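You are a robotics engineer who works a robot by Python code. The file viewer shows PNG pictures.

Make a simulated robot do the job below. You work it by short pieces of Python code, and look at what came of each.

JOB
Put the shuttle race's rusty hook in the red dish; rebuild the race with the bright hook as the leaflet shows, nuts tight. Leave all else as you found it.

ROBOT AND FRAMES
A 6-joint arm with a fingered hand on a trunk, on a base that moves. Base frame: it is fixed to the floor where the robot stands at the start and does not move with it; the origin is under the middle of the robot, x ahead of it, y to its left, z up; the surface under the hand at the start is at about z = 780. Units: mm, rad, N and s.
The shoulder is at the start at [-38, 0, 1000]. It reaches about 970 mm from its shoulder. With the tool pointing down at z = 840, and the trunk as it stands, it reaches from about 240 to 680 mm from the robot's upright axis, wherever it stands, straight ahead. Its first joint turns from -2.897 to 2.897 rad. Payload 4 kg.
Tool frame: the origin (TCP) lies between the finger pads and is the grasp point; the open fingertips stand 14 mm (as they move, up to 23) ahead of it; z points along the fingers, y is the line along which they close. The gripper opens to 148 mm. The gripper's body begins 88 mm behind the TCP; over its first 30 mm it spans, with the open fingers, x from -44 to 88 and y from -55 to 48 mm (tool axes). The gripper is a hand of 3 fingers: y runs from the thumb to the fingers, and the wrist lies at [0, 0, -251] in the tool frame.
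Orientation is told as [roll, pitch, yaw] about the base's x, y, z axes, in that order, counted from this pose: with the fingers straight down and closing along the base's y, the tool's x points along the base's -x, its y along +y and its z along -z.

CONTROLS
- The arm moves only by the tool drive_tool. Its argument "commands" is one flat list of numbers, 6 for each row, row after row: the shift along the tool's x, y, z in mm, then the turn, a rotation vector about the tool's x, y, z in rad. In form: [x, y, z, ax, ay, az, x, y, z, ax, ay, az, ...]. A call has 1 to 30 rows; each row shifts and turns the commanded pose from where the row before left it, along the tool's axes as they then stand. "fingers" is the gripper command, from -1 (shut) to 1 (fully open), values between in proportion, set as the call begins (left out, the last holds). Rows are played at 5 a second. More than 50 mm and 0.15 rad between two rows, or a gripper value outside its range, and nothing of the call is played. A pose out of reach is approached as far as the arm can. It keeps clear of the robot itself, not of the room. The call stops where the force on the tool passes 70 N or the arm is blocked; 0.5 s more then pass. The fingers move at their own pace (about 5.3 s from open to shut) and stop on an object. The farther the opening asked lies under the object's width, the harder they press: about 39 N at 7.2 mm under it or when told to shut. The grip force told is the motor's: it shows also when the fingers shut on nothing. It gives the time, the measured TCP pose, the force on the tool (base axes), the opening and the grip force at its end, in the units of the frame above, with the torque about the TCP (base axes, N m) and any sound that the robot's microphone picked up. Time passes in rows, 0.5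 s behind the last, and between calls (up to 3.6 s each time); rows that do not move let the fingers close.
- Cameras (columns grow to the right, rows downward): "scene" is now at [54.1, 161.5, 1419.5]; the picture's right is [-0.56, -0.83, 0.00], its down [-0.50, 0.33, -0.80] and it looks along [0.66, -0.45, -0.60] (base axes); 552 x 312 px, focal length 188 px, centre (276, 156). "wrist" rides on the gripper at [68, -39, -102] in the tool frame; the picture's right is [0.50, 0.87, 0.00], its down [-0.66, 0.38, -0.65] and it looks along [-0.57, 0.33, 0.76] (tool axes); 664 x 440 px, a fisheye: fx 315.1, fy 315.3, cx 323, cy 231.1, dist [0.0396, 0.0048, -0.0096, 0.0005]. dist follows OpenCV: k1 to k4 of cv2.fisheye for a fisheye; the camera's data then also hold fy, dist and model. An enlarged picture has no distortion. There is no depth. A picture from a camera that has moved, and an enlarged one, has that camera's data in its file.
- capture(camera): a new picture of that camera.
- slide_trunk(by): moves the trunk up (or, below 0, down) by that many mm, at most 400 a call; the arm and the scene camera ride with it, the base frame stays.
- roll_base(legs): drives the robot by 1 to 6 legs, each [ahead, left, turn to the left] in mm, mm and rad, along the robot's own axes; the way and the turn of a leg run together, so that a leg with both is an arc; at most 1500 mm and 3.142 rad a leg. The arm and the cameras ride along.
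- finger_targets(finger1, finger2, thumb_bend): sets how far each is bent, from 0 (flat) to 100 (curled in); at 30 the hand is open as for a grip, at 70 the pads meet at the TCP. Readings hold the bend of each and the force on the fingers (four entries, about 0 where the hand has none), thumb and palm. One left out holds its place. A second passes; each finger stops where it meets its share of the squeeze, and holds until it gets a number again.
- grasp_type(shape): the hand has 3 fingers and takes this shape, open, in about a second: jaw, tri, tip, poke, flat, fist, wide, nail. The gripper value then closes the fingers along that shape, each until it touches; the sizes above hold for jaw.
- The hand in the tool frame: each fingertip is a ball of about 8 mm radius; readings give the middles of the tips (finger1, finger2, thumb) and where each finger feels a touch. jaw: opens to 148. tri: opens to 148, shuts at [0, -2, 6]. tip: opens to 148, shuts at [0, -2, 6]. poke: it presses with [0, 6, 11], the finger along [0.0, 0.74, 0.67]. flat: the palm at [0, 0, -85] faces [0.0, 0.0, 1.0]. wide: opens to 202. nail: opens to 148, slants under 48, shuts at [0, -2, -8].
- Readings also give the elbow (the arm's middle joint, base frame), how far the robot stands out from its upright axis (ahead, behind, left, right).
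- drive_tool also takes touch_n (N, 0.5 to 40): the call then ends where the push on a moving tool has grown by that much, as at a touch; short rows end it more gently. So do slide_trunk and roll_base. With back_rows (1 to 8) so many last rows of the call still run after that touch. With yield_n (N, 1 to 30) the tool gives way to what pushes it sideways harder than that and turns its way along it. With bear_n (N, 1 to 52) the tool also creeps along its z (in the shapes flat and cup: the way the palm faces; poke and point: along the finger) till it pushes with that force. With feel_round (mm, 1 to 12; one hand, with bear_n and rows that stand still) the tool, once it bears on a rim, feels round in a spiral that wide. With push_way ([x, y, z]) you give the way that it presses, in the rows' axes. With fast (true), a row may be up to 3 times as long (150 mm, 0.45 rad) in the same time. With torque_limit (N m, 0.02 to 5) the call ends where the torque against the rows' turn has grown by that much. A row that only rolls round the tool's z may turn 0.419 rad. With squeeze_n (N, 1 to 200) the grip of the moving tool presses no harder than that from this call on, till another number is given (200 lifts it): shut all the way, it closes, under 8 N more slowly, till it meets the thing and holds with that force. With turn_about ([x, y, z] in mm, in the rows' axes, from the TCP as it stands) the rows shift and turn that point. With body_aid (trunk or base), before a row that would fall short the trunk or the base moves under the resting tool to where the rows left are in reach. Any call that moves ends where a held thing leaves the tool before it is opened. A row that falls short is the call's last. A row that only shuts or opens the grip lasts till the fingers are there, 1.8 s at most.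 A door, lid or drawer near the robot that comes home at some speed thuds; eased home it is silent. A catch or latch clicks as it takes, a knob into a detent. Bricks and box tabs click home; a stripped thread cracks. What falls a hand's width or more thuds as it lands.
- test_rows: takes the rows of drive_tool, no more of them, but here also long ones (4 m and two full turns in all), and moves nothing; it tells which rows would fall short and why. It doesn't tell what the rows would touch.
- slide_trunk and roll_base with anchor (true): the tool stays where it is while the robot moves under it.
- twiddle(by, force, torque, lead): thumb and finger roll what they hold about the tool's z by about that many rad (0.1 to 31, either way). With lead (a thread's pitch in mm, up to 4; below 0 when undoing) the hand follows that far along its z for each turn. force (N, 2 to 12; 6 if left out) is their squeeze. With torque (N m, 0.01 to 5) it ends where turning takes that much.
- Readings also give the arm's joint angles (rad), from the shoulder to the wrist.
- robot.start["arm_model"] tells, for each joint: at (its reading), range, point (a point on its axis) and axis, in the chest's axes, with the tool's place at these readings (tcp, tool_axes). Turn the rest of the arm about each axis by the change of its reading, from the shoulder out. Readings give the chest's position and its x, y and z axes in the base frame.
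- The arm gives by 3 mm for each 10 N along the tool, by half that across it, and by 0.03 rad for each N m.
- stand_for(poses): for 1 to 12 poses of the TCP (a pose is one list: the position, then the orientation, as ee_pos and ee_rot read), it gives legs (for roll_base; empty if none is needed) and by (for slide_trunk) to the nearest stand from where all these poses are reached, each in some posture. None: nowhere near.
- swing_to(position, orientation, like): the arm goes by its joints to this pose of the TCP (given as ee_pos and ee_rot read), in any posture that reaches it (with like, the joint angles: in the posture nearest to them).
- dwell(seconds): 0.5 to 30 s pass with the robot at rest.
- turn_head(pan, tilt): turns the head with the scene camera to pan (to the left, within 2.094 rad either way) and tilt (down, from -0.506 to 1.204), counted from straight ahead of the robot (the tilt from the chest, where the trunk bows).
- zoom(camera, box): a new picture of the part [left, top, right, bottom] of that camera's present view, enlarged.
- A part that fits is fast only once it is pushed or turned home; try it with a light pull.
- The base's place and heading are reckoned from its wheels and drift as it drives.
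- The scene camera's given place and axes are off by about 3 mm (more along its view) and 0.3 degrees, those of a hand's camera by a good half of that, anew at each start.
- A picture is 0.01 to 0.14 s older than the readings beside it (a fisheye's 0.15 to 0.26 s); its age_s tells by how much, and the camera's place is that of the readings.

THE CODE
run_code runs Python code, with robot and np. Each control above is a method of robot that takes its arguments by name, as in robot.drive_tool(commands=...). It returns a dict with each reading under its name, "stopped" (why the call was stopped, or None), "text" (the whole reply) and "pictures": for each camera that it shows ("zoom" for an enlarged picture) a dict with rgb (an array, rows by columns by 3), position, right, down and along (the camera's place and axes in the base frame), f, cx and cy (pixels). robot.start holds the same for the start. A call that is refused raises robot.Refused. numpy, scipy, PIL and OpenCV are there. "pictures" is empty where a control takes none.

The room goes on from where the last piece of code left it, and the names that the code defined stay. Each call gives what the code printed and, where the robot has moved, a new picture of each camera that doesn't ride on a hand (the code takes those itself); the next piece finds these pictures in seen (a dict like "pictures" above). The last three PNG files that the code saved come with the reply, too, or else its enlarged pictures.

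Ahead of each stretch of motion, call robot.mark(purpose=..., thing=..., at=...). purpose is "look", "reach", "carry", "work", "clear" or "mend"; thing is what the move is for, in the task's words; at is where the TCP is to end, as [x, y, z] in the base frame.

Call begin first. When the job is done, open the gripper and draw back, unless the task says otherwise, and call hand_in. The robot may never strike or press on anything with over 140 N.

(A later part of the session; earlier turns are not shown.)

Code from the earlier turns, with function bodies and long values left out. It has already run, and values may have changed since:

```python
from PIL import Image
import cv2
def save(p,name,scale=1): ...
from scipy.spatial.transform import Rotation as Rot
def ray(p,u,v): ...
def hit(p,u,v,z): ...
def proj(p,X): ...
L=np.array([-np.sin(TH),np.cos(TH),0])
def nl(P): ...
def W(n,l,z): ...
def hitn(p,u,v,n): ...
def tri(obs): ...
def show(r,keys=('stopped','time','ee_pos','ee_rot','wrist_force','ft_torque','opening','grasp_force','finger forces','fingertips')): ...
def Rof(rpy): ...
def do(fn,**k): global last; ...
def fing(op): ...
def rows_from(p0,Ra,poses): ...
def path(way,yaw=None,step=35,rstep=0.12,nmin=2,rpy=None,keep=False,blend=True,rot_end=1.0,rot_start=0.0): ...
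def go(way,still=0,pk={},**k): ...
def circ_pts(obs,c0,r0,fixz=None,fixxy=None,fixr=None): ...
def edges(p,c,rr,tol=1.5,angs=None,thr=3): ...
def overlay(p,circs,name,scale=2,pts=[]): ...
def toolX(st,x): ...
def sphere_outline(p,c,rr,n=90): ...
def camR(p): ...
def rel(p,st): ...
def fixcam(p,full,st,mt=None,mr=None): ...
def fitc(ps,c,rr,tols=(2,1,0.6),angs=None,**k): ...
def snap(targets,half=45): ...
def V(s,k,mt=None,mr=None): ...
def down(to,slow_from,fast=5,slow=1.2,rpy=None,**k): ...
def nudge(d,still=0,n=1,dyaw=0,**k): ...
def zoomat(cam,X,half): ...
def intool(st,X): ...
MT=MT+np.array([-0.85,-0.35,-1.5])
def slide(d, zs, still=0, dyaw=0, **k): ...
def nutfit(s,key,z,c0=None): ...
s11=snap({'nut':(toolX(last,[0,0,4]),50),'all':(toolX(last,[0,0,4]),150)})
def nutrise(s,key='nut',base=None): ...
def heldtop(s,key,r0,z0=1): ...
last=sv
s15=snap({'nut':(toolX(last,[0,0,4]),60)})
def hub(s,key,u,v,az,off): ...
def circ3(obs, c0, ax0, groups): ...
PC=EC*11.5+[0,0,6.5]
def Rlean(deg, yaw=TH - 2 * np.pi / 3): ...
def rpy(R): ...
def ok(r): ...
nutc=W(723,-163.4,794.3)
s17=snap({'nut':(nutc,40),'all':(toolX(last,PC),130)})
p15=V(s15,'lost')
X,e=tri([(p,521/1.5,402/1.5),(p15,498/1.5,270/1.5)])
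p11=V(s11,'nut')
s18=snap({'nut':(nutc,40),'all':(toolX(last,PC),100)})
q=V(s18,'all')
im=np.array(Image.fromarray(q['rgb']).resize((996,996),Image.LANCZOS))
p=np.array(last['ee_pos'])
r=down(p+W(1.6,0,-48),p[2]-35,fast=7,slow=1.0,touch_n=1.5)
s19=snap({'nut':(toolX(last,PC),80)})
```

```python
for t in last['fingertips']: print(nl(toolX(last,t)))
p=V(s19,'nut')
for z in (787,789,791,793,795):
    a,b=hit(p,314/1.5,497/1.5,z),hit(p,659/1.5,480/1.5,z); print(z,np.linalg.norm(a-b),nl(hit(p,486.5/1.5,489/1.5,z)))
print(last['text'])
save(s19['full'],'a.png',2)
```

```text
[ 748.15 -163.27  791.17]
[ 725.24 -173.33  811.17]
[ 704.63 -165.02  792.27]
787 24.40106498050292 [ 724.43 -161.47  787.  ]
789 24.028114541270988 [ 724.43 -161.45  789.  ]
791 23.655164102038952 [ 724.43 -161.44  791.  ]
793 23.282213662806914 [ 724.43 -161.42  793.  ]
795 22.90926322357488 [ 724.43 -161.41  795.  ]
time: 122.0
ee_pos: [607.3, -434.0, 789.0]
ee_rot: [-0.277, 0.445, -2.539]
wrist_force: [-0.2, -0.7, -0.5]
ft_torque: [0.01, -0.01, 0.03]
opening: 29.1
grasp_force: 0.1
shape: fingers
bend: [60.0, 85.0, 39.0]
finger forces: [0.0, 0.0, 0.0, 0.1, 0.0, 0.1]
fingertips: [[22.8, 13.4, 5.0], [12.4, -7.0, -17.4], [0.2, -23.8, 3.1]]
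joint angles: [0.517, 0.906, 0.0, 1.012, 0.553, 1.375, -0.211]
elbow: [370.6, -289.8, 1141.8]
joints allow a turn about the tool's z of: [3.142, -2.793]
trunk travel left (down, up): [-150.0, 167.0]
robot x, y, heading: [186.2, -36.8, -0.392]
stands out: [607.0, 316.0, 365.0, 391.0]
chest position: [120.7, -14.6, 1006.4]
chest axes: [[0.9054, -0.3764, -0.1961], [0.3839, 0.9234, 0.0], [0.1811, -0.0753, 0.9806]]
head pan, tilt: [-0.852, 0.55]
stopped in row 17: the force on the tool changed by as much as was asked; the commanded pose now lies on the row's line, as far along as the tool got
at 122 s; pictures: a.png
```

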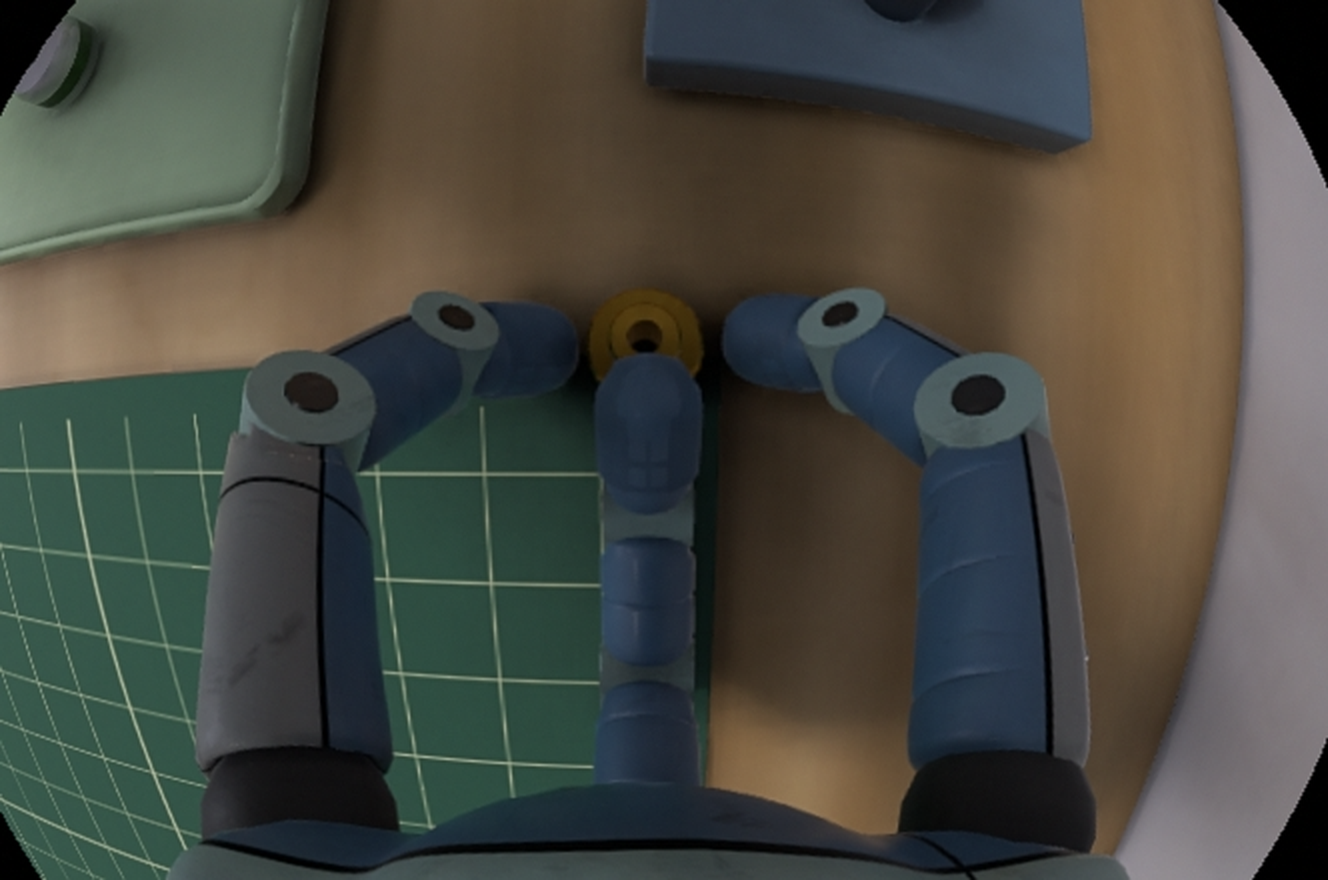

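```python
r=nudge([-0.7,0.3,0.0],squeeze_n=6)
r=do('finger_targets',finger1=64.5,thumb_bend=64.5); show(r); print(r['bend'])
for t in last['fingertips']: print(nl(toolX(last,t)))
s20=snap({'nut':(toolX(last,PC),80)})
save(s20['nut'],'a.png',1.5); save(zoomat('scene',W(723,-165,800),20),'b.png',2)
```

```text
stopped: None; time: 124.0; ee_pos: [607.2, -431.9, 788.8]; ee_rot: [-0.277, 0.447, -2.539]; wrist_force: [-1.0, 1.1, 1.4]; ft_torque: [-0.03, 0.0, 0.01]; opening: 20.7; grasp_force: 3.6; finger forces: [4.1, 0.0, 0.1, 0.1, 3.0, 0.0]; fingertips: [[24.0, 14.0, 6.7], [12.4, -7.0, -17.4], [0.0, -10.9, -3.7]] | nl [ 724.26 -175.14  788.8 ]
    mean force [-0.05, 0.07, 0.83]
    touch [[19.5, 11.9, 10.5], None, [4.7, -6.0, 5.3]]
[59.0, 85.0, 65.0]
[ 748.4  -159.88  789.91]
[ 724.35 -171.45  810.98]
[ 714.81 -172.25  794.7 ]
at 124 s; pictures: scene, a.png, b.png
```

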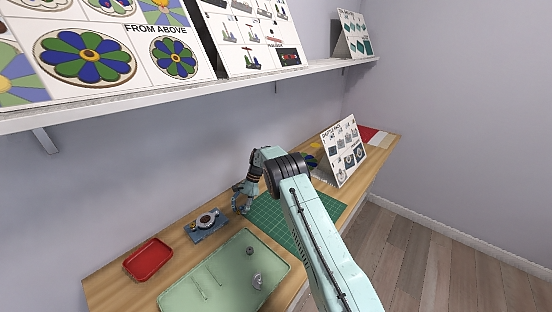

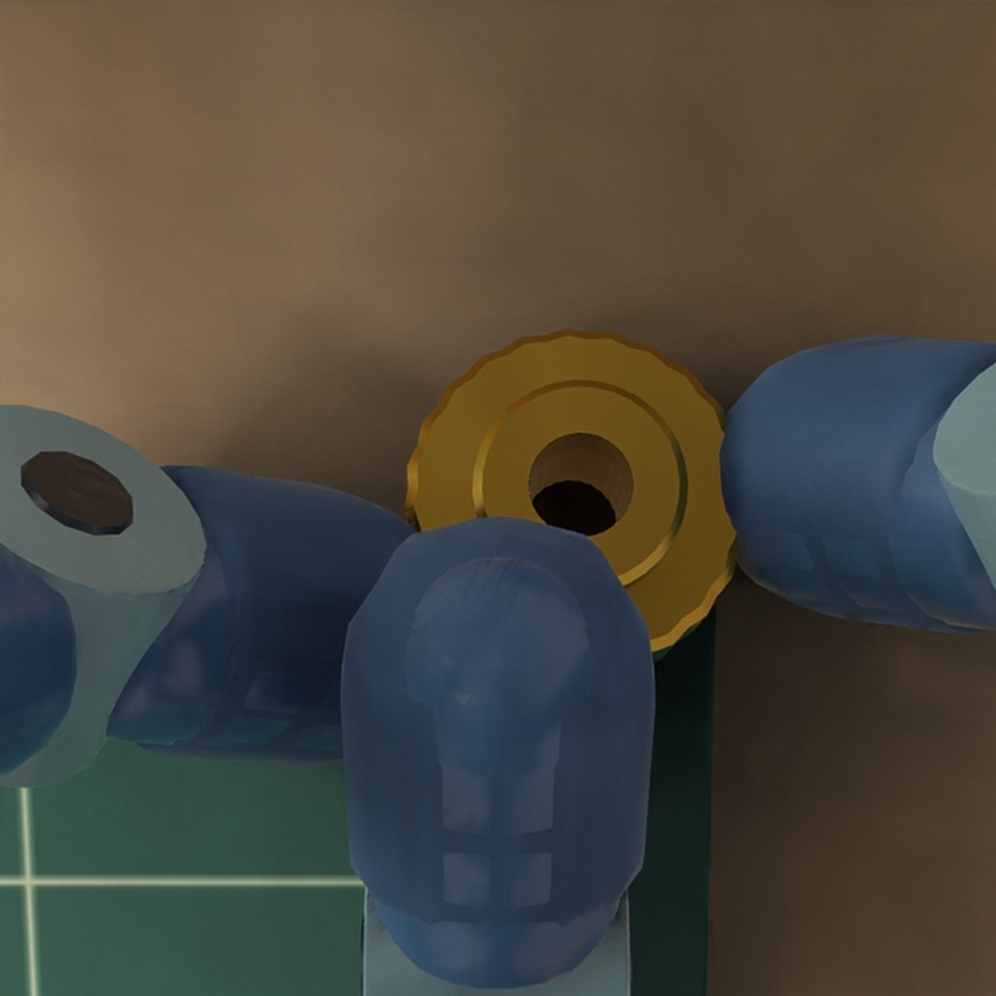

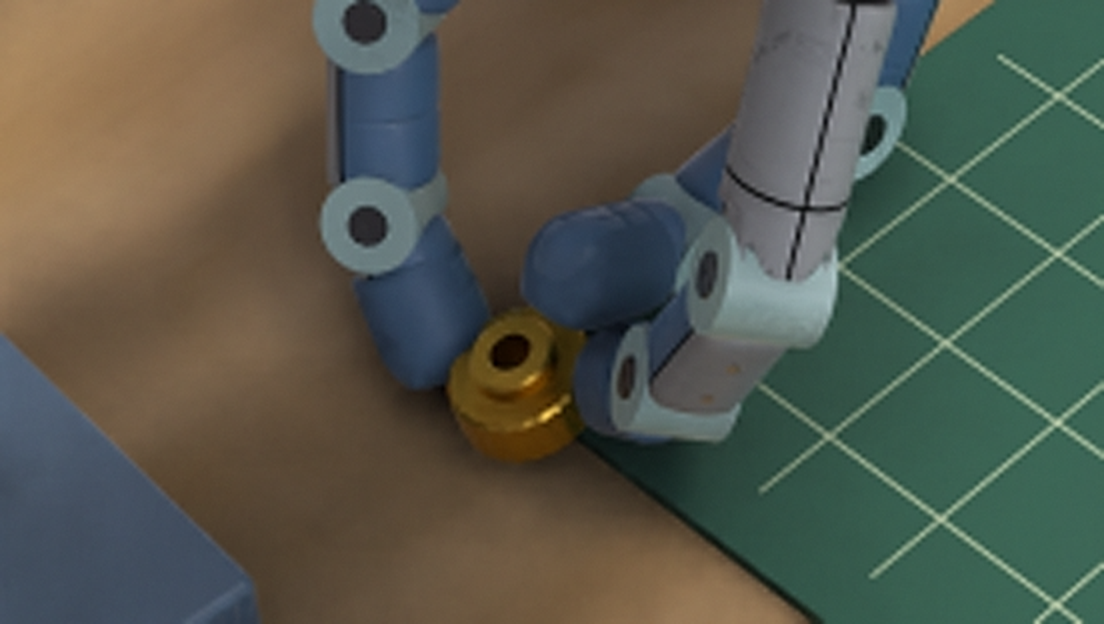

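```python
r=slide([0,0],[1.5,2.5,3,3,2],still=1); show(r); print(r['bend'])
s21=snap({'nut':(toolX(last,PC),80)})
save(s21['nut'],'a.png',1.5); S21=zoomat('scene',W(728,-165,805),20); save(S21,'b.png',2)
```

```text
stopped: None; time: 125.4; ee_pos: [607.5, -431.9, 800.0]; ee_rot: [-0.277, 0.445, -2.539]; wrist_force: [0.4, 0.1, 0.2]; ft_torque: [0.01, -0.01, 0.02]; opening: 21.4; grasp_force: 2.5; finger forces: [2.3, 0.1, 0.1, 0.1, 2.2, 0.1]; fingertips: [[23.5, 15.5, 7.7], [12.4, -7.0, -17.4], [-0.5, -11.5, -3.9]] | nl [ 724.54 -175.03  800.  ]
    touch [[18.6, 8.6, 5.6], None, [4.4, -7.0, 4.8]]
    joints allow a turn about the tool's z of [3.142, -2.793]
[59.0, 85.0, 64.0]
at 125 s; pictures: scene, a.png, b.png
```

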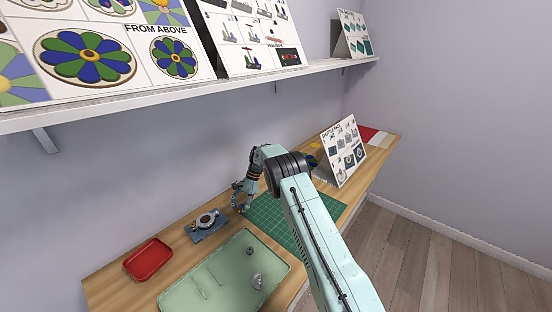

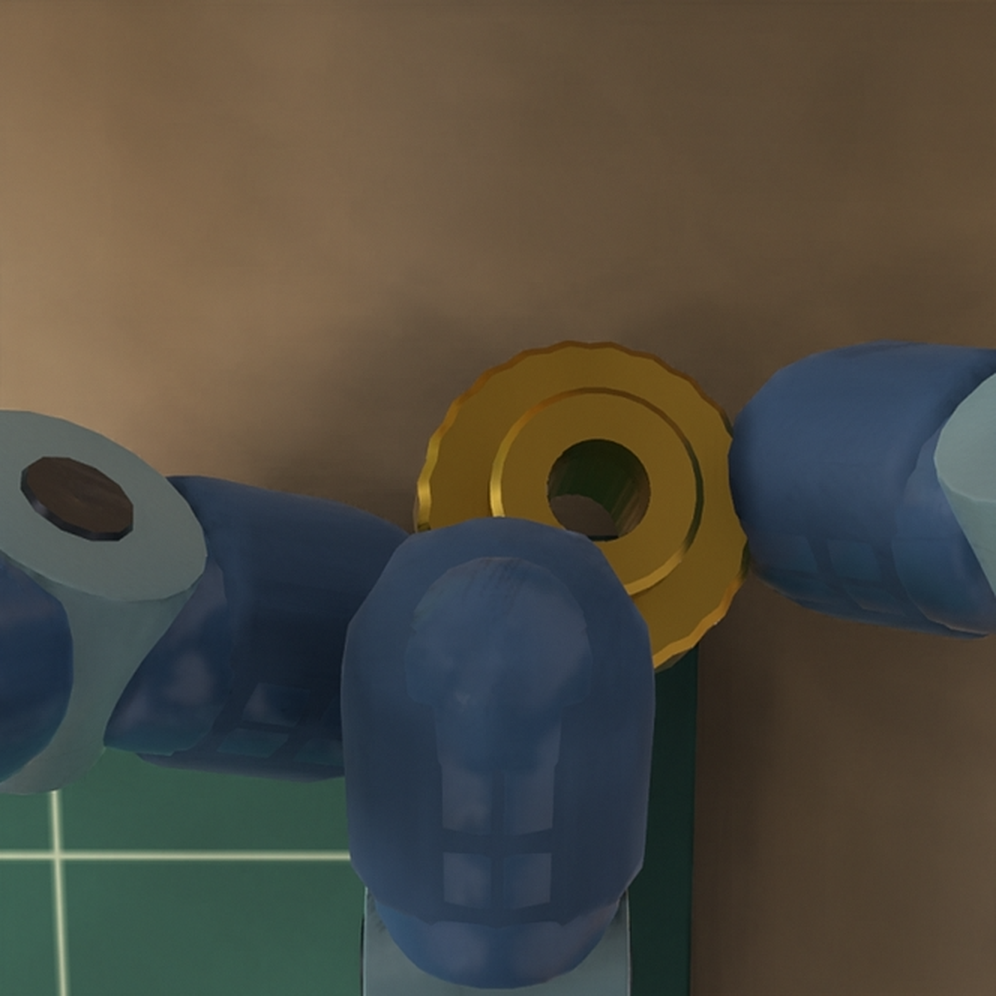

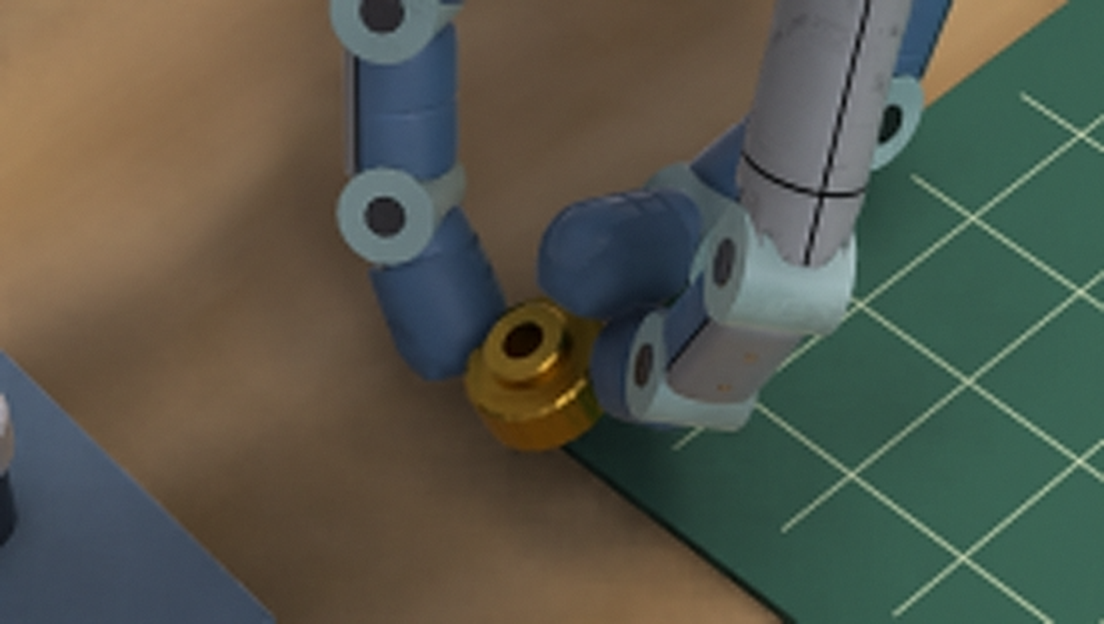

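```python
p=V(s21,'nut'); st=s21['st']
obs=[(0,p,u/1.5,v/1.5) for u,v in [(415,490),(429,440),(462,393),(512,358),(570,341),(632,346),(685,370),(725,412),(748,575),(725,622),(690,655)]]+[(1,p,u/1.5,v/1.5) for u,v in [(490,495),(503,438),(545,398),(595,387),(655,402),(693,445),(704,495),(688,550),(645,588)]]+[(2,p,u/1.5,v/1.5) for u,v in [(547,490),(598,439),(651,490),(562,454),(636,454),(635,526)]]
c,a,e=circ3(obs,toolX(st,PC)+W(6,0,3),W(0.1,0.35,0.93),[(11.75,0),(7.0,4.0),(3.43,4.6)])
R=Rof(st['ee_rot']); cb=c-a*4.3; ct=intool(st,cb); at_=R.T@a; print(nl(c),nl(a),e,'tool centre',ct,'axis',at_)
def swing_about(pt,Rb,way,n,**k):
    p0=np.array(last['ee_pos']);Ra_=Rof(last['ee_rot']); c0=p0+Ra_@pt
    P=np.array([c0]+list(way)); s=np.linspace(0,1,len(P))
    v=np.minimum(np.minimum(np.arange(1,n+1),np.arange(n,0,-1)),3).astype(float); t=np.cumsum(v)/v.sum()
    rv=Rot.from_matrix(Ra_.T@Rb).as_rotvec(); poses=[]
    from scipy.interpolate import PchipInterpolator
    f=PchipInterpolator(s,P)
    for x in t:
        Rx=Ra_@Rot.from_rotvec(rv*x).as_matrix(); poses.append((f(x)-Rx@pt,Rx))
    return rows_from(p0,Ra_,poses)
for deg in (33,37,41):
    Rb=Rot.from_rotvec(-L*np.radians(6)).as_matrix()@Rlean(deg); print(deg,nl(Rb@at_),[nl(Rb@(np.array(t)-ct)) for t in last['fingertips']],nl(Rb@(MT-ct)))
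```

```text
[ 730.75 -160.8   804.76] [0.07 0.3  0.95] 0.09714926783787178 tool centre [12.97 -0.66  5.85] axis [ 0.67 -0.31 -0.68]
33 [0.05 0.98 0.18] [array([19.38, -0.13, -0.09]), array([-7.63, 14.91, 17.34]), array([-17.24,   0.07,   9.83])] [-12.3  115.59  54.58]
37 [0.06 0.99 0.11] [array([19.38, -0.28, -0.07]), array([-7.51, 16.13, 16.26]), array([-17.24,   0.88,   9.8 ])] [-11.44 119.18  46.43]
41 [0.06 1.   0.04] [array([19.37, -0.43, -0.05]), array([-7.39, 17.28, 15.1 ]), array([-17.23,   1.69,   9.71])] [-10.56 122.19  38.04]
at 125 s; pictures: none, as the robot has not moved
```

```python
Rb=Rot.from_rotvec(-L*np.radians(12)).as_matrix()@Rlean(39)
robot.mark(purpose='mend',thing='fallen right nut',at=(W(685,-215,794)-Rb@ct).tolist())
c=swing_about(ct,Rb,[W(712,-190,808),W(685,-215,803)],16)
print(robot.test_rows(commands=c)['text'])
r=do('drive_tool',commands=c); show(r); print(r['bend'],nl(toolX(last,ct)))
s22=snap({'nut':(toolX(last,PC),80)})
save(s22['nut'],'a.png',1.5); S22=zoomat('scene',W(685,-215,805),24); save(S22,'b.png',2); save(s22['full'],'c.png',1.5)
```

```text
every row is in reach
fingertips at the last pose, as now bent (base frame): [[572.0, -462.0, 805.0], [553.0, -435.0, 819.0], [539.0, -447.0, 812.0]]
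stopped: None; time: 129.2; ee_pos: [544.9, -457.2, 813.6]; ee_rot: [0.571, -0.443, -2.68]; wrist_force: [0.5, 0.1, -0.2]; ft_torque: [0.03, 0.0, 0.01]; opening: 21.4; grasp_force: 2.4; finger forces: [2.2, 0.1, 0.0, 0.0, 2.2, 0.0]; fingertips: [[23.5, 15.5, 7.7], [12.4, -7.0, -17.4], [-0.5, -11.5, -3.9]] | nl [ 675.84 -221.8   813.6 ]
    touch [[19.1, 10.1, 6.7], None, [5.7, -6.8, 4.2]]
    joints allow a turn about the tool's z of [1.571, -4.363]
[59.0, 85.0, 64.0] [ 684.07 -216.47  803.27]
at 129 s; pictures: scene, a.png, b.png, c.png
```

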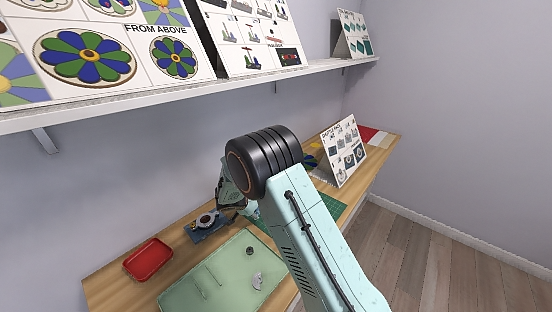

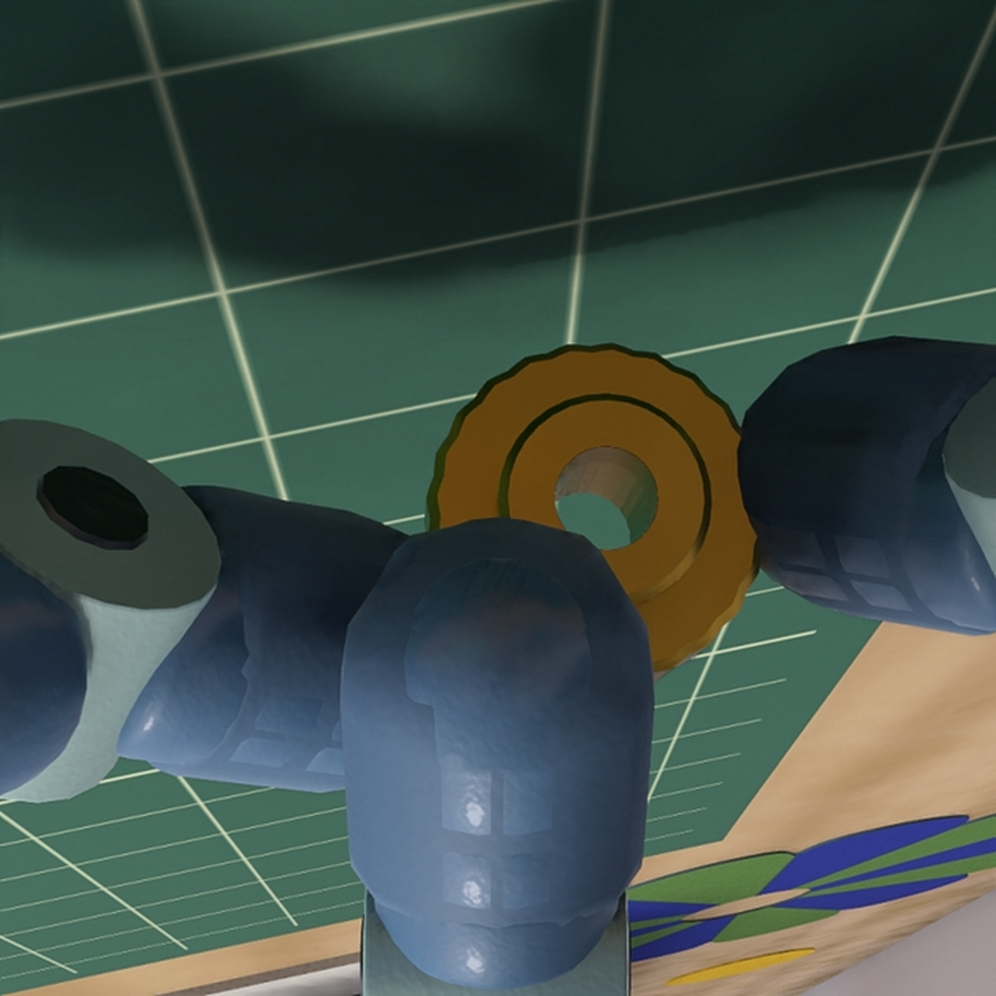

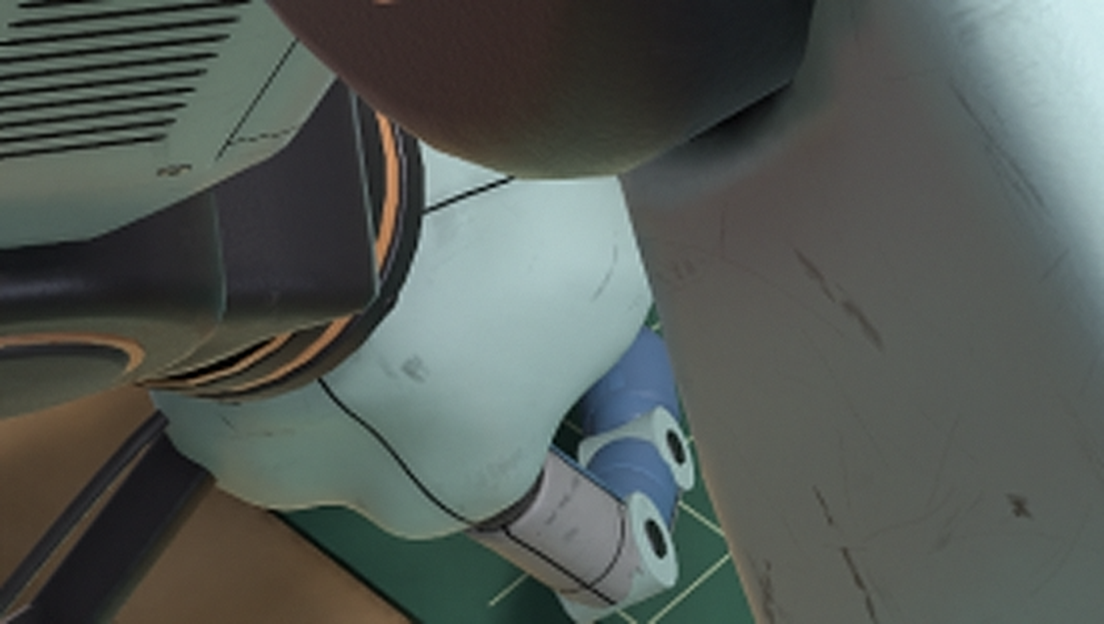

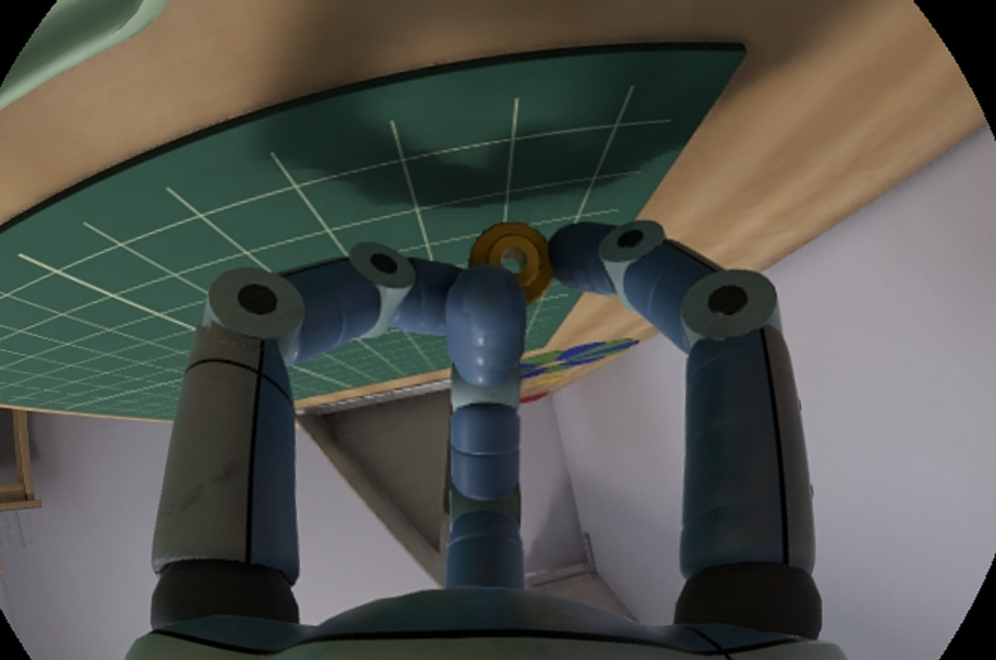

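```python
q=V(s22,'full'); X,e=tri([(q,747/1.5,51/1.5),(V(s21,'nut'),699/1.5,540/1.5),(V(s19,'nut'),706/1.5,526/1.5)]); print('mat corner',nl(X),e)
for z in (781,783,785): print(z,np.linalg.norm(hit(q,394/1.5,121/1.5,z)-hit(q,632/1.5,86/1.5,z))/2, np.linalg.norm(hit(V(s17,'all'),162/1.5,682/1.5,z)-hit(V(s17,'all'),306/1.5,681/1.5,z)))
p=np.array(last['ee_pos'])
r=down(p+[0,0,-10],p[2]-4,fast=2,slow=0.7,touch_n=1.0); show(r); print(r['bend'],nl(toolX(last,ct)))
s23=snap({'nut':(toolX(last,PC),80)})
save(s23['nut'],'a.png',1.5)
```

```text
mat corner [ 740.83 -164.02  780.13] [0.16 0.35 0.22]
781 25.726297050719047 25.94628430589506
783 24.91157075278269 25.661401664240184
785 24.09684445484635 25.376519022585434
stopped: None; time: 131.5; ee_pos: [544.8, -456.2, 805.5]; ee_rot: [0.572, -0.443, -2.682]; wrist_force: [0.1, -0.1, -0.8]; ft_torque: [-0.03, -0.02, -0.03]; opening: 21.3; grasp_force: 2.3; finger forces: [2.4, 0.0, 0.1, 0.0, 2.1, 0.0]; fingertips: [[23.5, 15.5, 7.7], [12.4, -7.0, -17.4], [-0.5, -11.5, -3.9]] | nl [ 675.37 -220.9   805.5 ]
    touch [[19.4, 10.5, 7.1], None, [4.5, -7.4, 3.9]]
    joints allow a turn about the tool's z of [1.571, -4.363]
[59.0, 85.0, 64.0] [ 683.62 -215.6   795.17]
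at 132 s; pictures: scene, a.png
```

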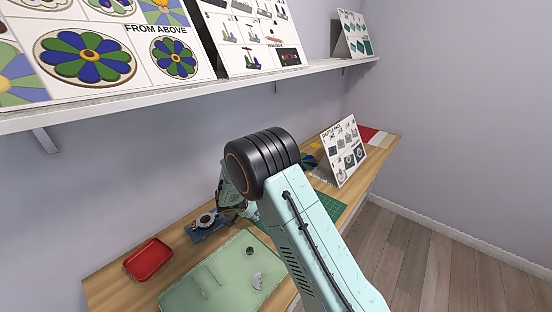

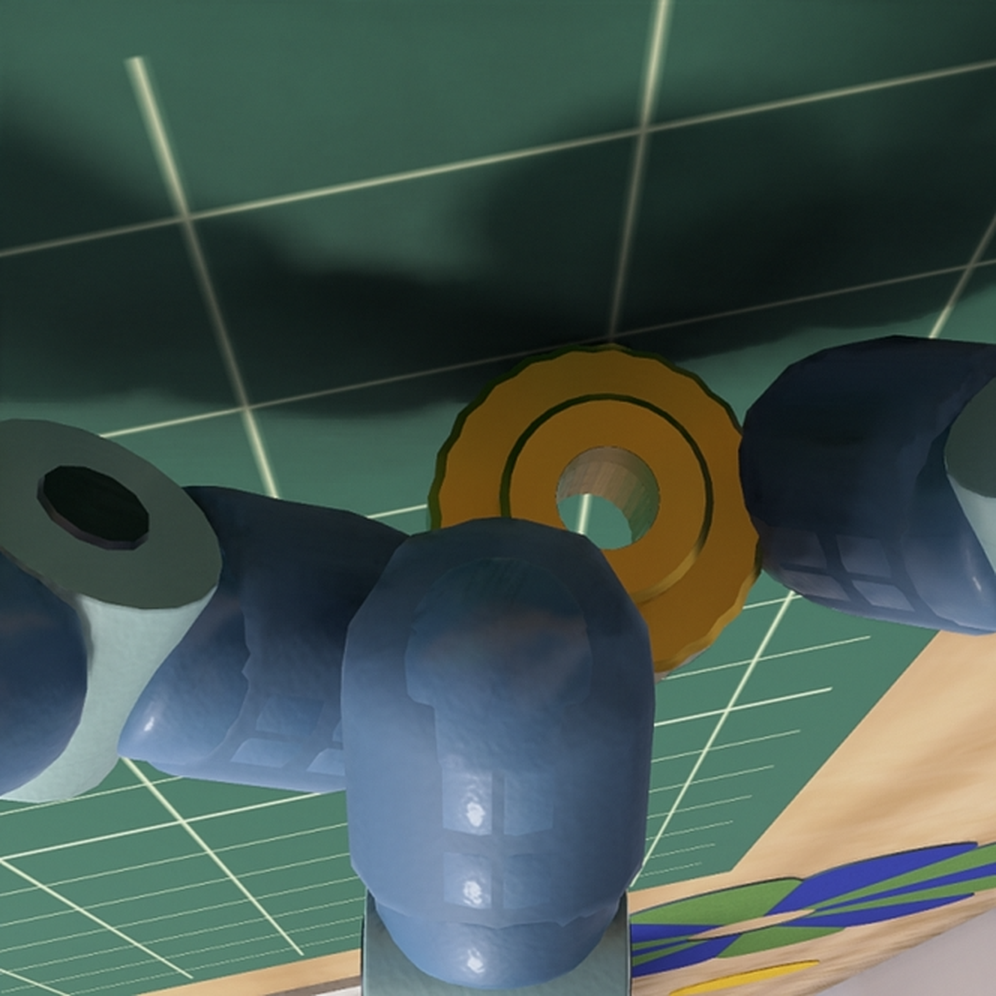

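```python
X,e=tri([(V(s22,'nut'),582/1.5,219/1.5),(V(s23,'nut'),612/1.5,337/1.5)]); print('grid',nl(X),e)
p=np.array(last['ee_pos'])
r=down(p+[0,0,-3.5],p[2]+1,slow=0.5,touch_n=1.0); show(r); print(r['bend'],nl(toolX(last,ct)))
s24=snap({'nut':(toolX(last,PC),80)})
save(s24['nut'],'a.png',1.5)
```

```text
grid [ 687.16 -205.69  786.29] [0.11 0.11]
stopped: stopped in row 2: the force on the tool changed by as much as was asked; the commanded pose now lies on the row's line, as far along as the tool got; time: 132.5; ee_pos: [544.8, -456.1, 805.2]; ee_rot: [0.571, -0.443, -2.68]; wrist_force: [-0.1, -0.4, 0.7]; ft_torque: [-0.02, 0.0, 0.01]; opening: 21.4; grasp_force: 2.5; finger forces: [2.4, 0.1, 0.0, 0.0, 2.2, 0.0]; fingertips: [[23.5, 15.5, 7.7], [12.4, -7.0, -17.4], [-0.5, -11.5, -3.9]] | nl [ 675.33 -220.81  805.2 ]
    touch [[19.0, 10.0, 7.0], None, [6.0, -6.1, 4.2]]
    joints allow a turn about the tool's z of [1.571, -4.363]
    stopped in row 2 the force on the tool changed by as much as was asked; the commanded pose now lies on the row's line, as far along as the tool got
[59.0, 85.0, 64.0] [ 683.57 -215.49  794.87]
at 132 s; pictures: scene, a.png
```

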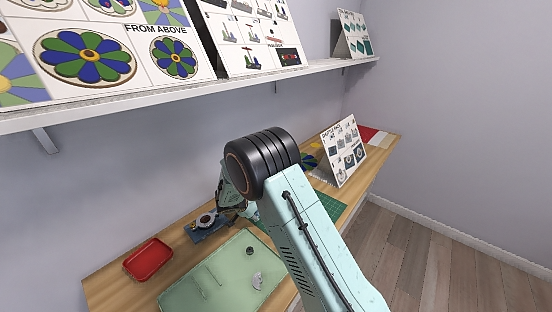

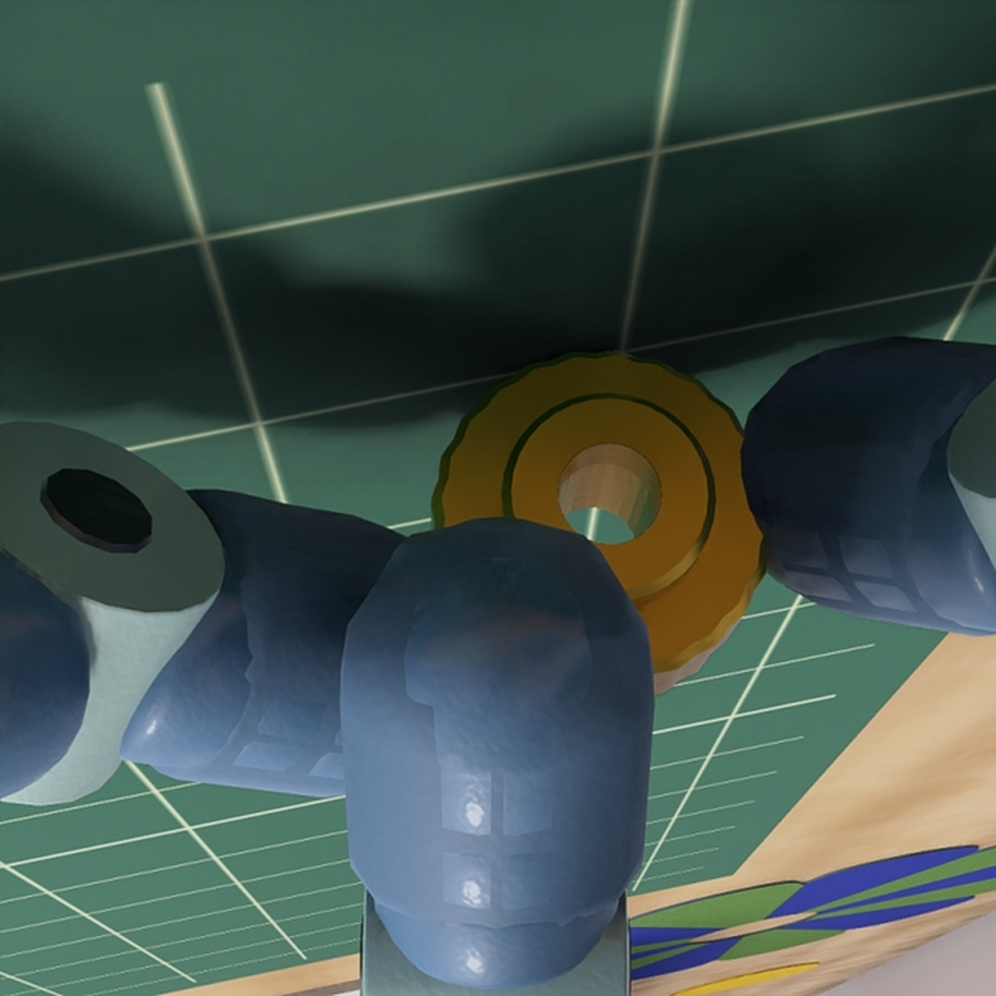

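```python
r=do('finger_targets',finger1=58,thumb_bend=58); show(r); print(r['bend'])
s25=snap({'nut':(toolX(last,PC),80)})
save(s25['nut'],'a.png',1.5)
```

```text
stopped: None; time: 133.7; ee_pos: [544.8, -456.2, 805.1]; ee_rot: [0.571, -0.443, -2.68]; wrist_force: [-0.1, -0.3, -0.2]; ft_torque: [-0.01, -0.02, 0.0]; opening: 31.6; grasp_force: 0.1; finger forces: [0.1, 0.0, 0.0, 0.0, 0.0, 0.1]; fingertips: [[27.2, 16.4, 6.3], [12.4, -7.0, -17.4], [-0.2, -20.8, -4.4]] | nl [ 675.37 -220.9   805.1 ]
    mean force [0.15, -0.06, 0.03]
[57.0, 85.0, 58.0]
at 134 s; pictures: scene, a.png
```

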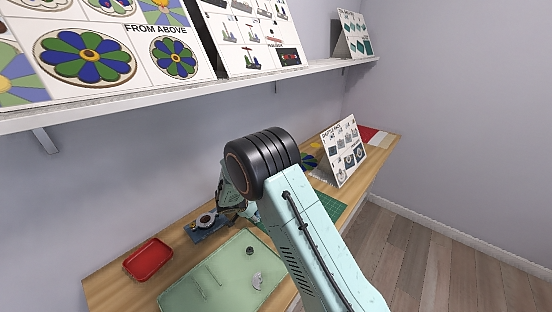

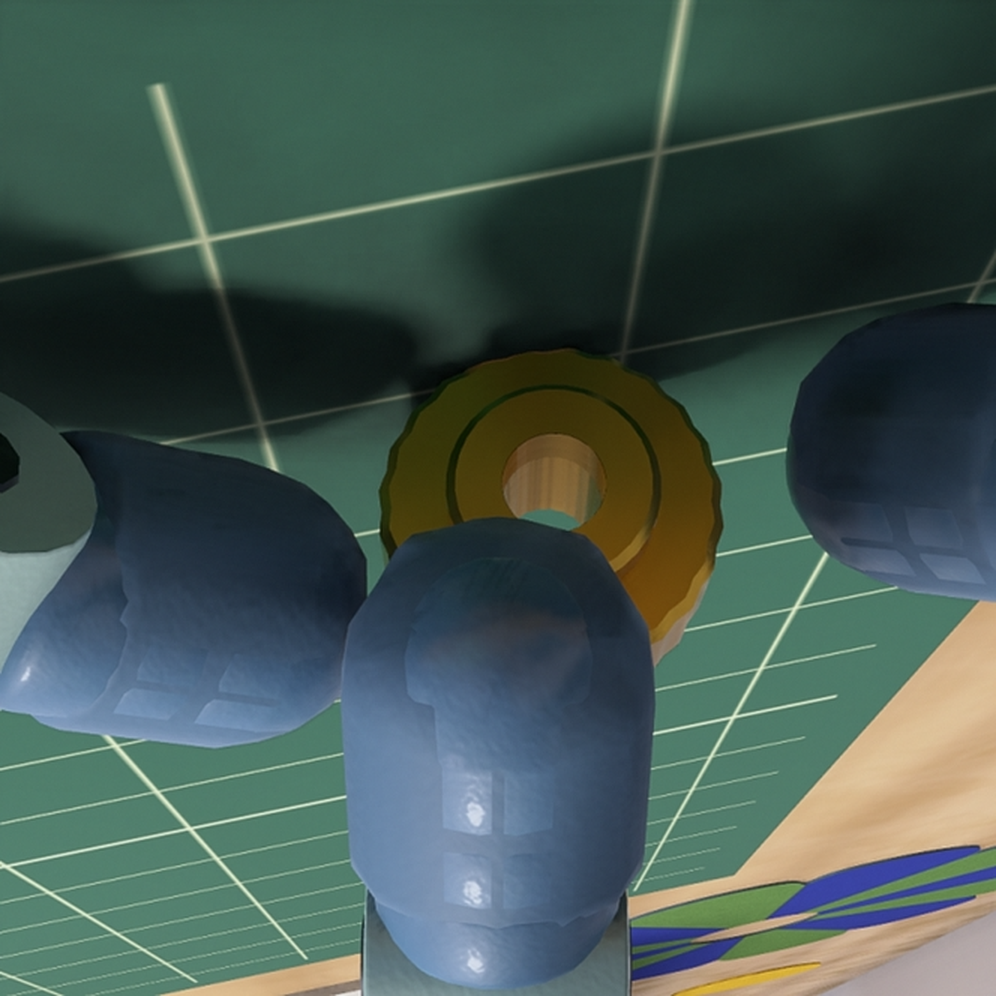

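```python
p=V(s25,'nut'); st=s25['st']
obs=[(0,p,u/1.5,v/1.5) for u,v in [(379,492),(392,442),(425,395),(470,364),(525,350),(580,350),(635,368),(680,398),(708,438),(722,490),(718,545),(381,545)]]+[(1,p,u/1.5,v/1.5) for u,v in [(446,485),(470,422),(553,384),(632,418),(662,490)]]+[(2,p,u/1.5,v/1.5) for u,v in [(502,483),(554,433),(606,483)]]
c,a,e=circ3(obs,toolX(st,ct)+W(-3,4,0),W(0.05,1,0),[(11.75,0),(7.0,4.0),(3.43,4.6)]); nb=c-a*4.3; print(nl(nb),nl(a),e)
Ra=Rlean(-36)
robot.mark(purpose='mend',thing='fallen right nut',at=(nb-Ra@PC).tolist())
ok(slide([0,0],[4,8,10,8]))
cc=swing_about(PC,Ra,[nb+[0,0,38],nb+[0,0,36]],13)
ok(do('drive_tool',commands=cc[:36],fingers=fing(42))); print(last['shape'],last['bend'])
```

```text
[ 681.37 -216.54  794.17] [ 0.01  1.   -0.02] 0.09107461038889987
stopped: None; time: 135.0; ee_pos: [546.4, -457.5, 834.6]; ee_rot: [0.571, -0.443, -2.68]; wrist_force: [-0.5, -1.0, 0.2]; ft_torque: [0.0, -0.01, 0.0]; opening: 32.3; grasp_force: 0.1; finger forces: [0.1, 0.1, 0.1, 0.1, 0.0, 0.0]; fingertips: [[27.2, 16.4, 6.3], [12.4, -7.0, -17.4], [-0.1, -21.1, -5.2]] | nl [ 677.34 -221.52  834.6 ]
    joints allow a turn about the tool's z of [1.571, -4.363]
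stopped: None; time: 136.7; ee_pos: [546.9, -463.4, 838.5]; ee_rot: [0.141, -0.01, -2.524]; wrist_force: [-0.4, 0.0, 0.2]; ft_torque: [-0.01, -0.03, -0.01]; opening: 45.5; grasp_force: 0.9; finger forces: [0.1, 0.1, 0.0, 0.0, 0.0, 0.0]; fingertips: [[24.9, 13.8, 6.2], [-25.0, 14.4, 5.7], [-0.5, -32.2, 6.0]] | nl [ 680.   -226.81  838.5 ]
    joints allow a turn about the tool's z of [2.967, -2.967]
tip [59.0, 59.0, 57.0]
at 137 s; pictures: scene
```

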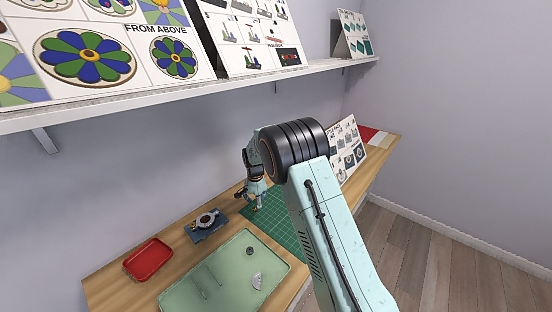

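```python
r=do('finger_targets',finger2=86,finger1=60,thumb_bend=60)
ok(do('drive_tool',commands=cc[36:]+[0.]*6)); print(last['bend'],nl(toolX(last,PC)))
s26=snap({'nut':(toolX(last,PC),80)})
overlay(V(s26,'nut'),[],'a.png',1.5,pts=[nb]); save(zoomat('scene',nb+[0,0,15],24),'b.png',2)
```

```text
stopped: None; time: 140.1; ee_pos: [546.7, -465.8, 828.4]; ee_rot: [-0.346, 0.534, -2.57]; wrist_force: [-0.7, -0.2, 0.0]; ft_torque: [0.02, -0.02, -0.01]; opening: 30.5; grasp_force: 0.0; finger forces: [0.1, 0.1, 0.1, 0.0, 0.0, 0.1]; fingertips: [[23.1, 13.3, 5.9], [11.1, -6.1, -17.4], [-0.2, -26.1, 5.6]] | nl [ 680.71 -229.11  828.4 ]
    joints allow a turn about the tool's z of [3.316, -2.618]
[60.0, 84.0, 60.0] [ 680.7  -215.98  829.88]
at 140 s; pictures: scene, a.png, b.png
```

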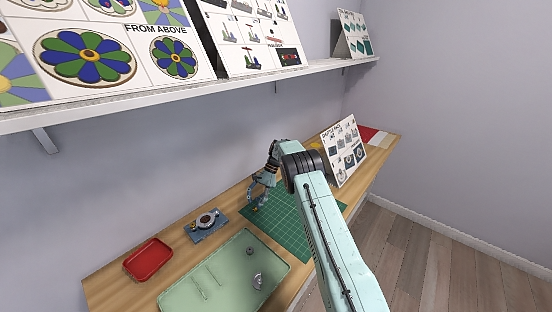

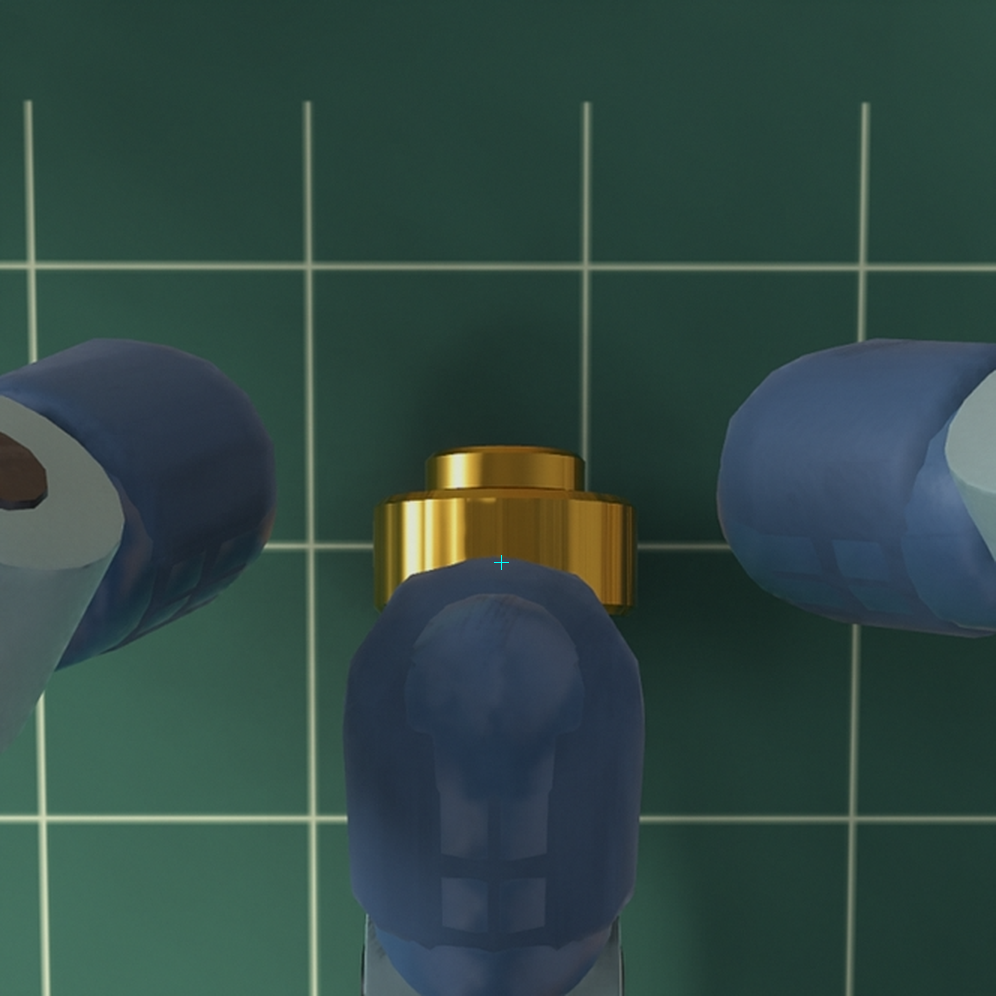

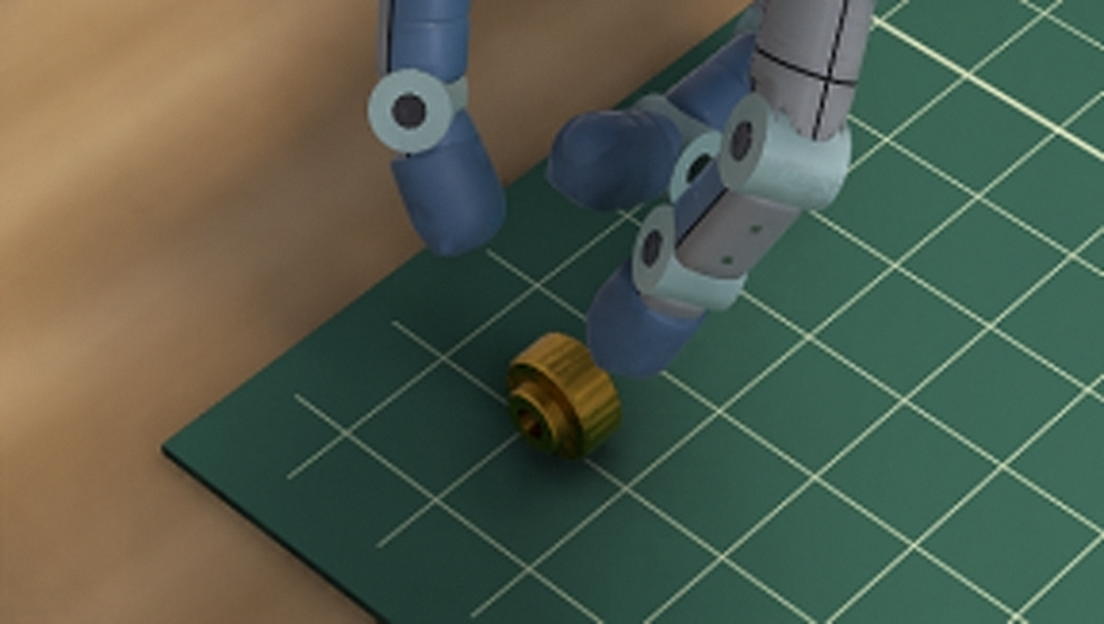

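```python
p=V(s26,'nut'); pcz=toolX(last,PC)[2]
ap=(hit(p,275/1.5,490/1.5,pcz)+hit(p,718/1.5,490/1.5,pcz))/2
for z in (790,792,794): print(z,np.linalg.norm(hit(p,373/1.5,556/1.5,z)-hit(p,637/1.5,556/1.5,z)),np.linalg.norm(hit(p,310/1.5,546/1.5,z-11.7)-hit(p,857/1.5,546/1.5,z-11.7))/2)
nbc=hit(p,505/1.5,556/1.5,793.5); d=nl(nbc-ap); print(d)
r=slide([d[0],d[1]+1.6-0.7],[-5,-8,-8,-7,-4,-2.5,-1.7],still=1); show(r); print(r['bend'],nl(toolX(last,PC)))
s27=snap({'nut':(toolX(last,PC),80)})
save(s27['nut'],'a.png',1.5); save(zoomat('scene',nb+[0,0,10],20),'b.png',2)
```

```text
790 24.16325092905783 26.765012860057162
792 23.876068636948318 26.467587707076632
794 23.58888634483889 26.170162554096102
[  1.    -2.19 -36.38]
stopped: None; time: 141.8; ee_pos: [546.4, -466.2, 791.6]; ee_rot: [-0.344, 0.534, -2.57]; wrist_force: [-0.6, 0.3, -0.5]; ft_torque: [0.0, 0.01, 0.04]; opening: 30.0; grasp_force: 0.0; finger forces: [0.0, 0.0, 0.0, 0.0, 0.0, 0.0]; fingertips: [[23.1, 13.3, 5.9], [13.1, -7.2, -19.3], [0.4, -24.7, 4.0]] | nl [ 680.58 -229.59  791.6 ]
    joints allow a turn about the tool's z of [3.316, -2.618]
[60.0, 86.0, 38.0] [ 680.58 -216.46  793.07]
at 142 s; pictures: scene, a.png, b.png
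```

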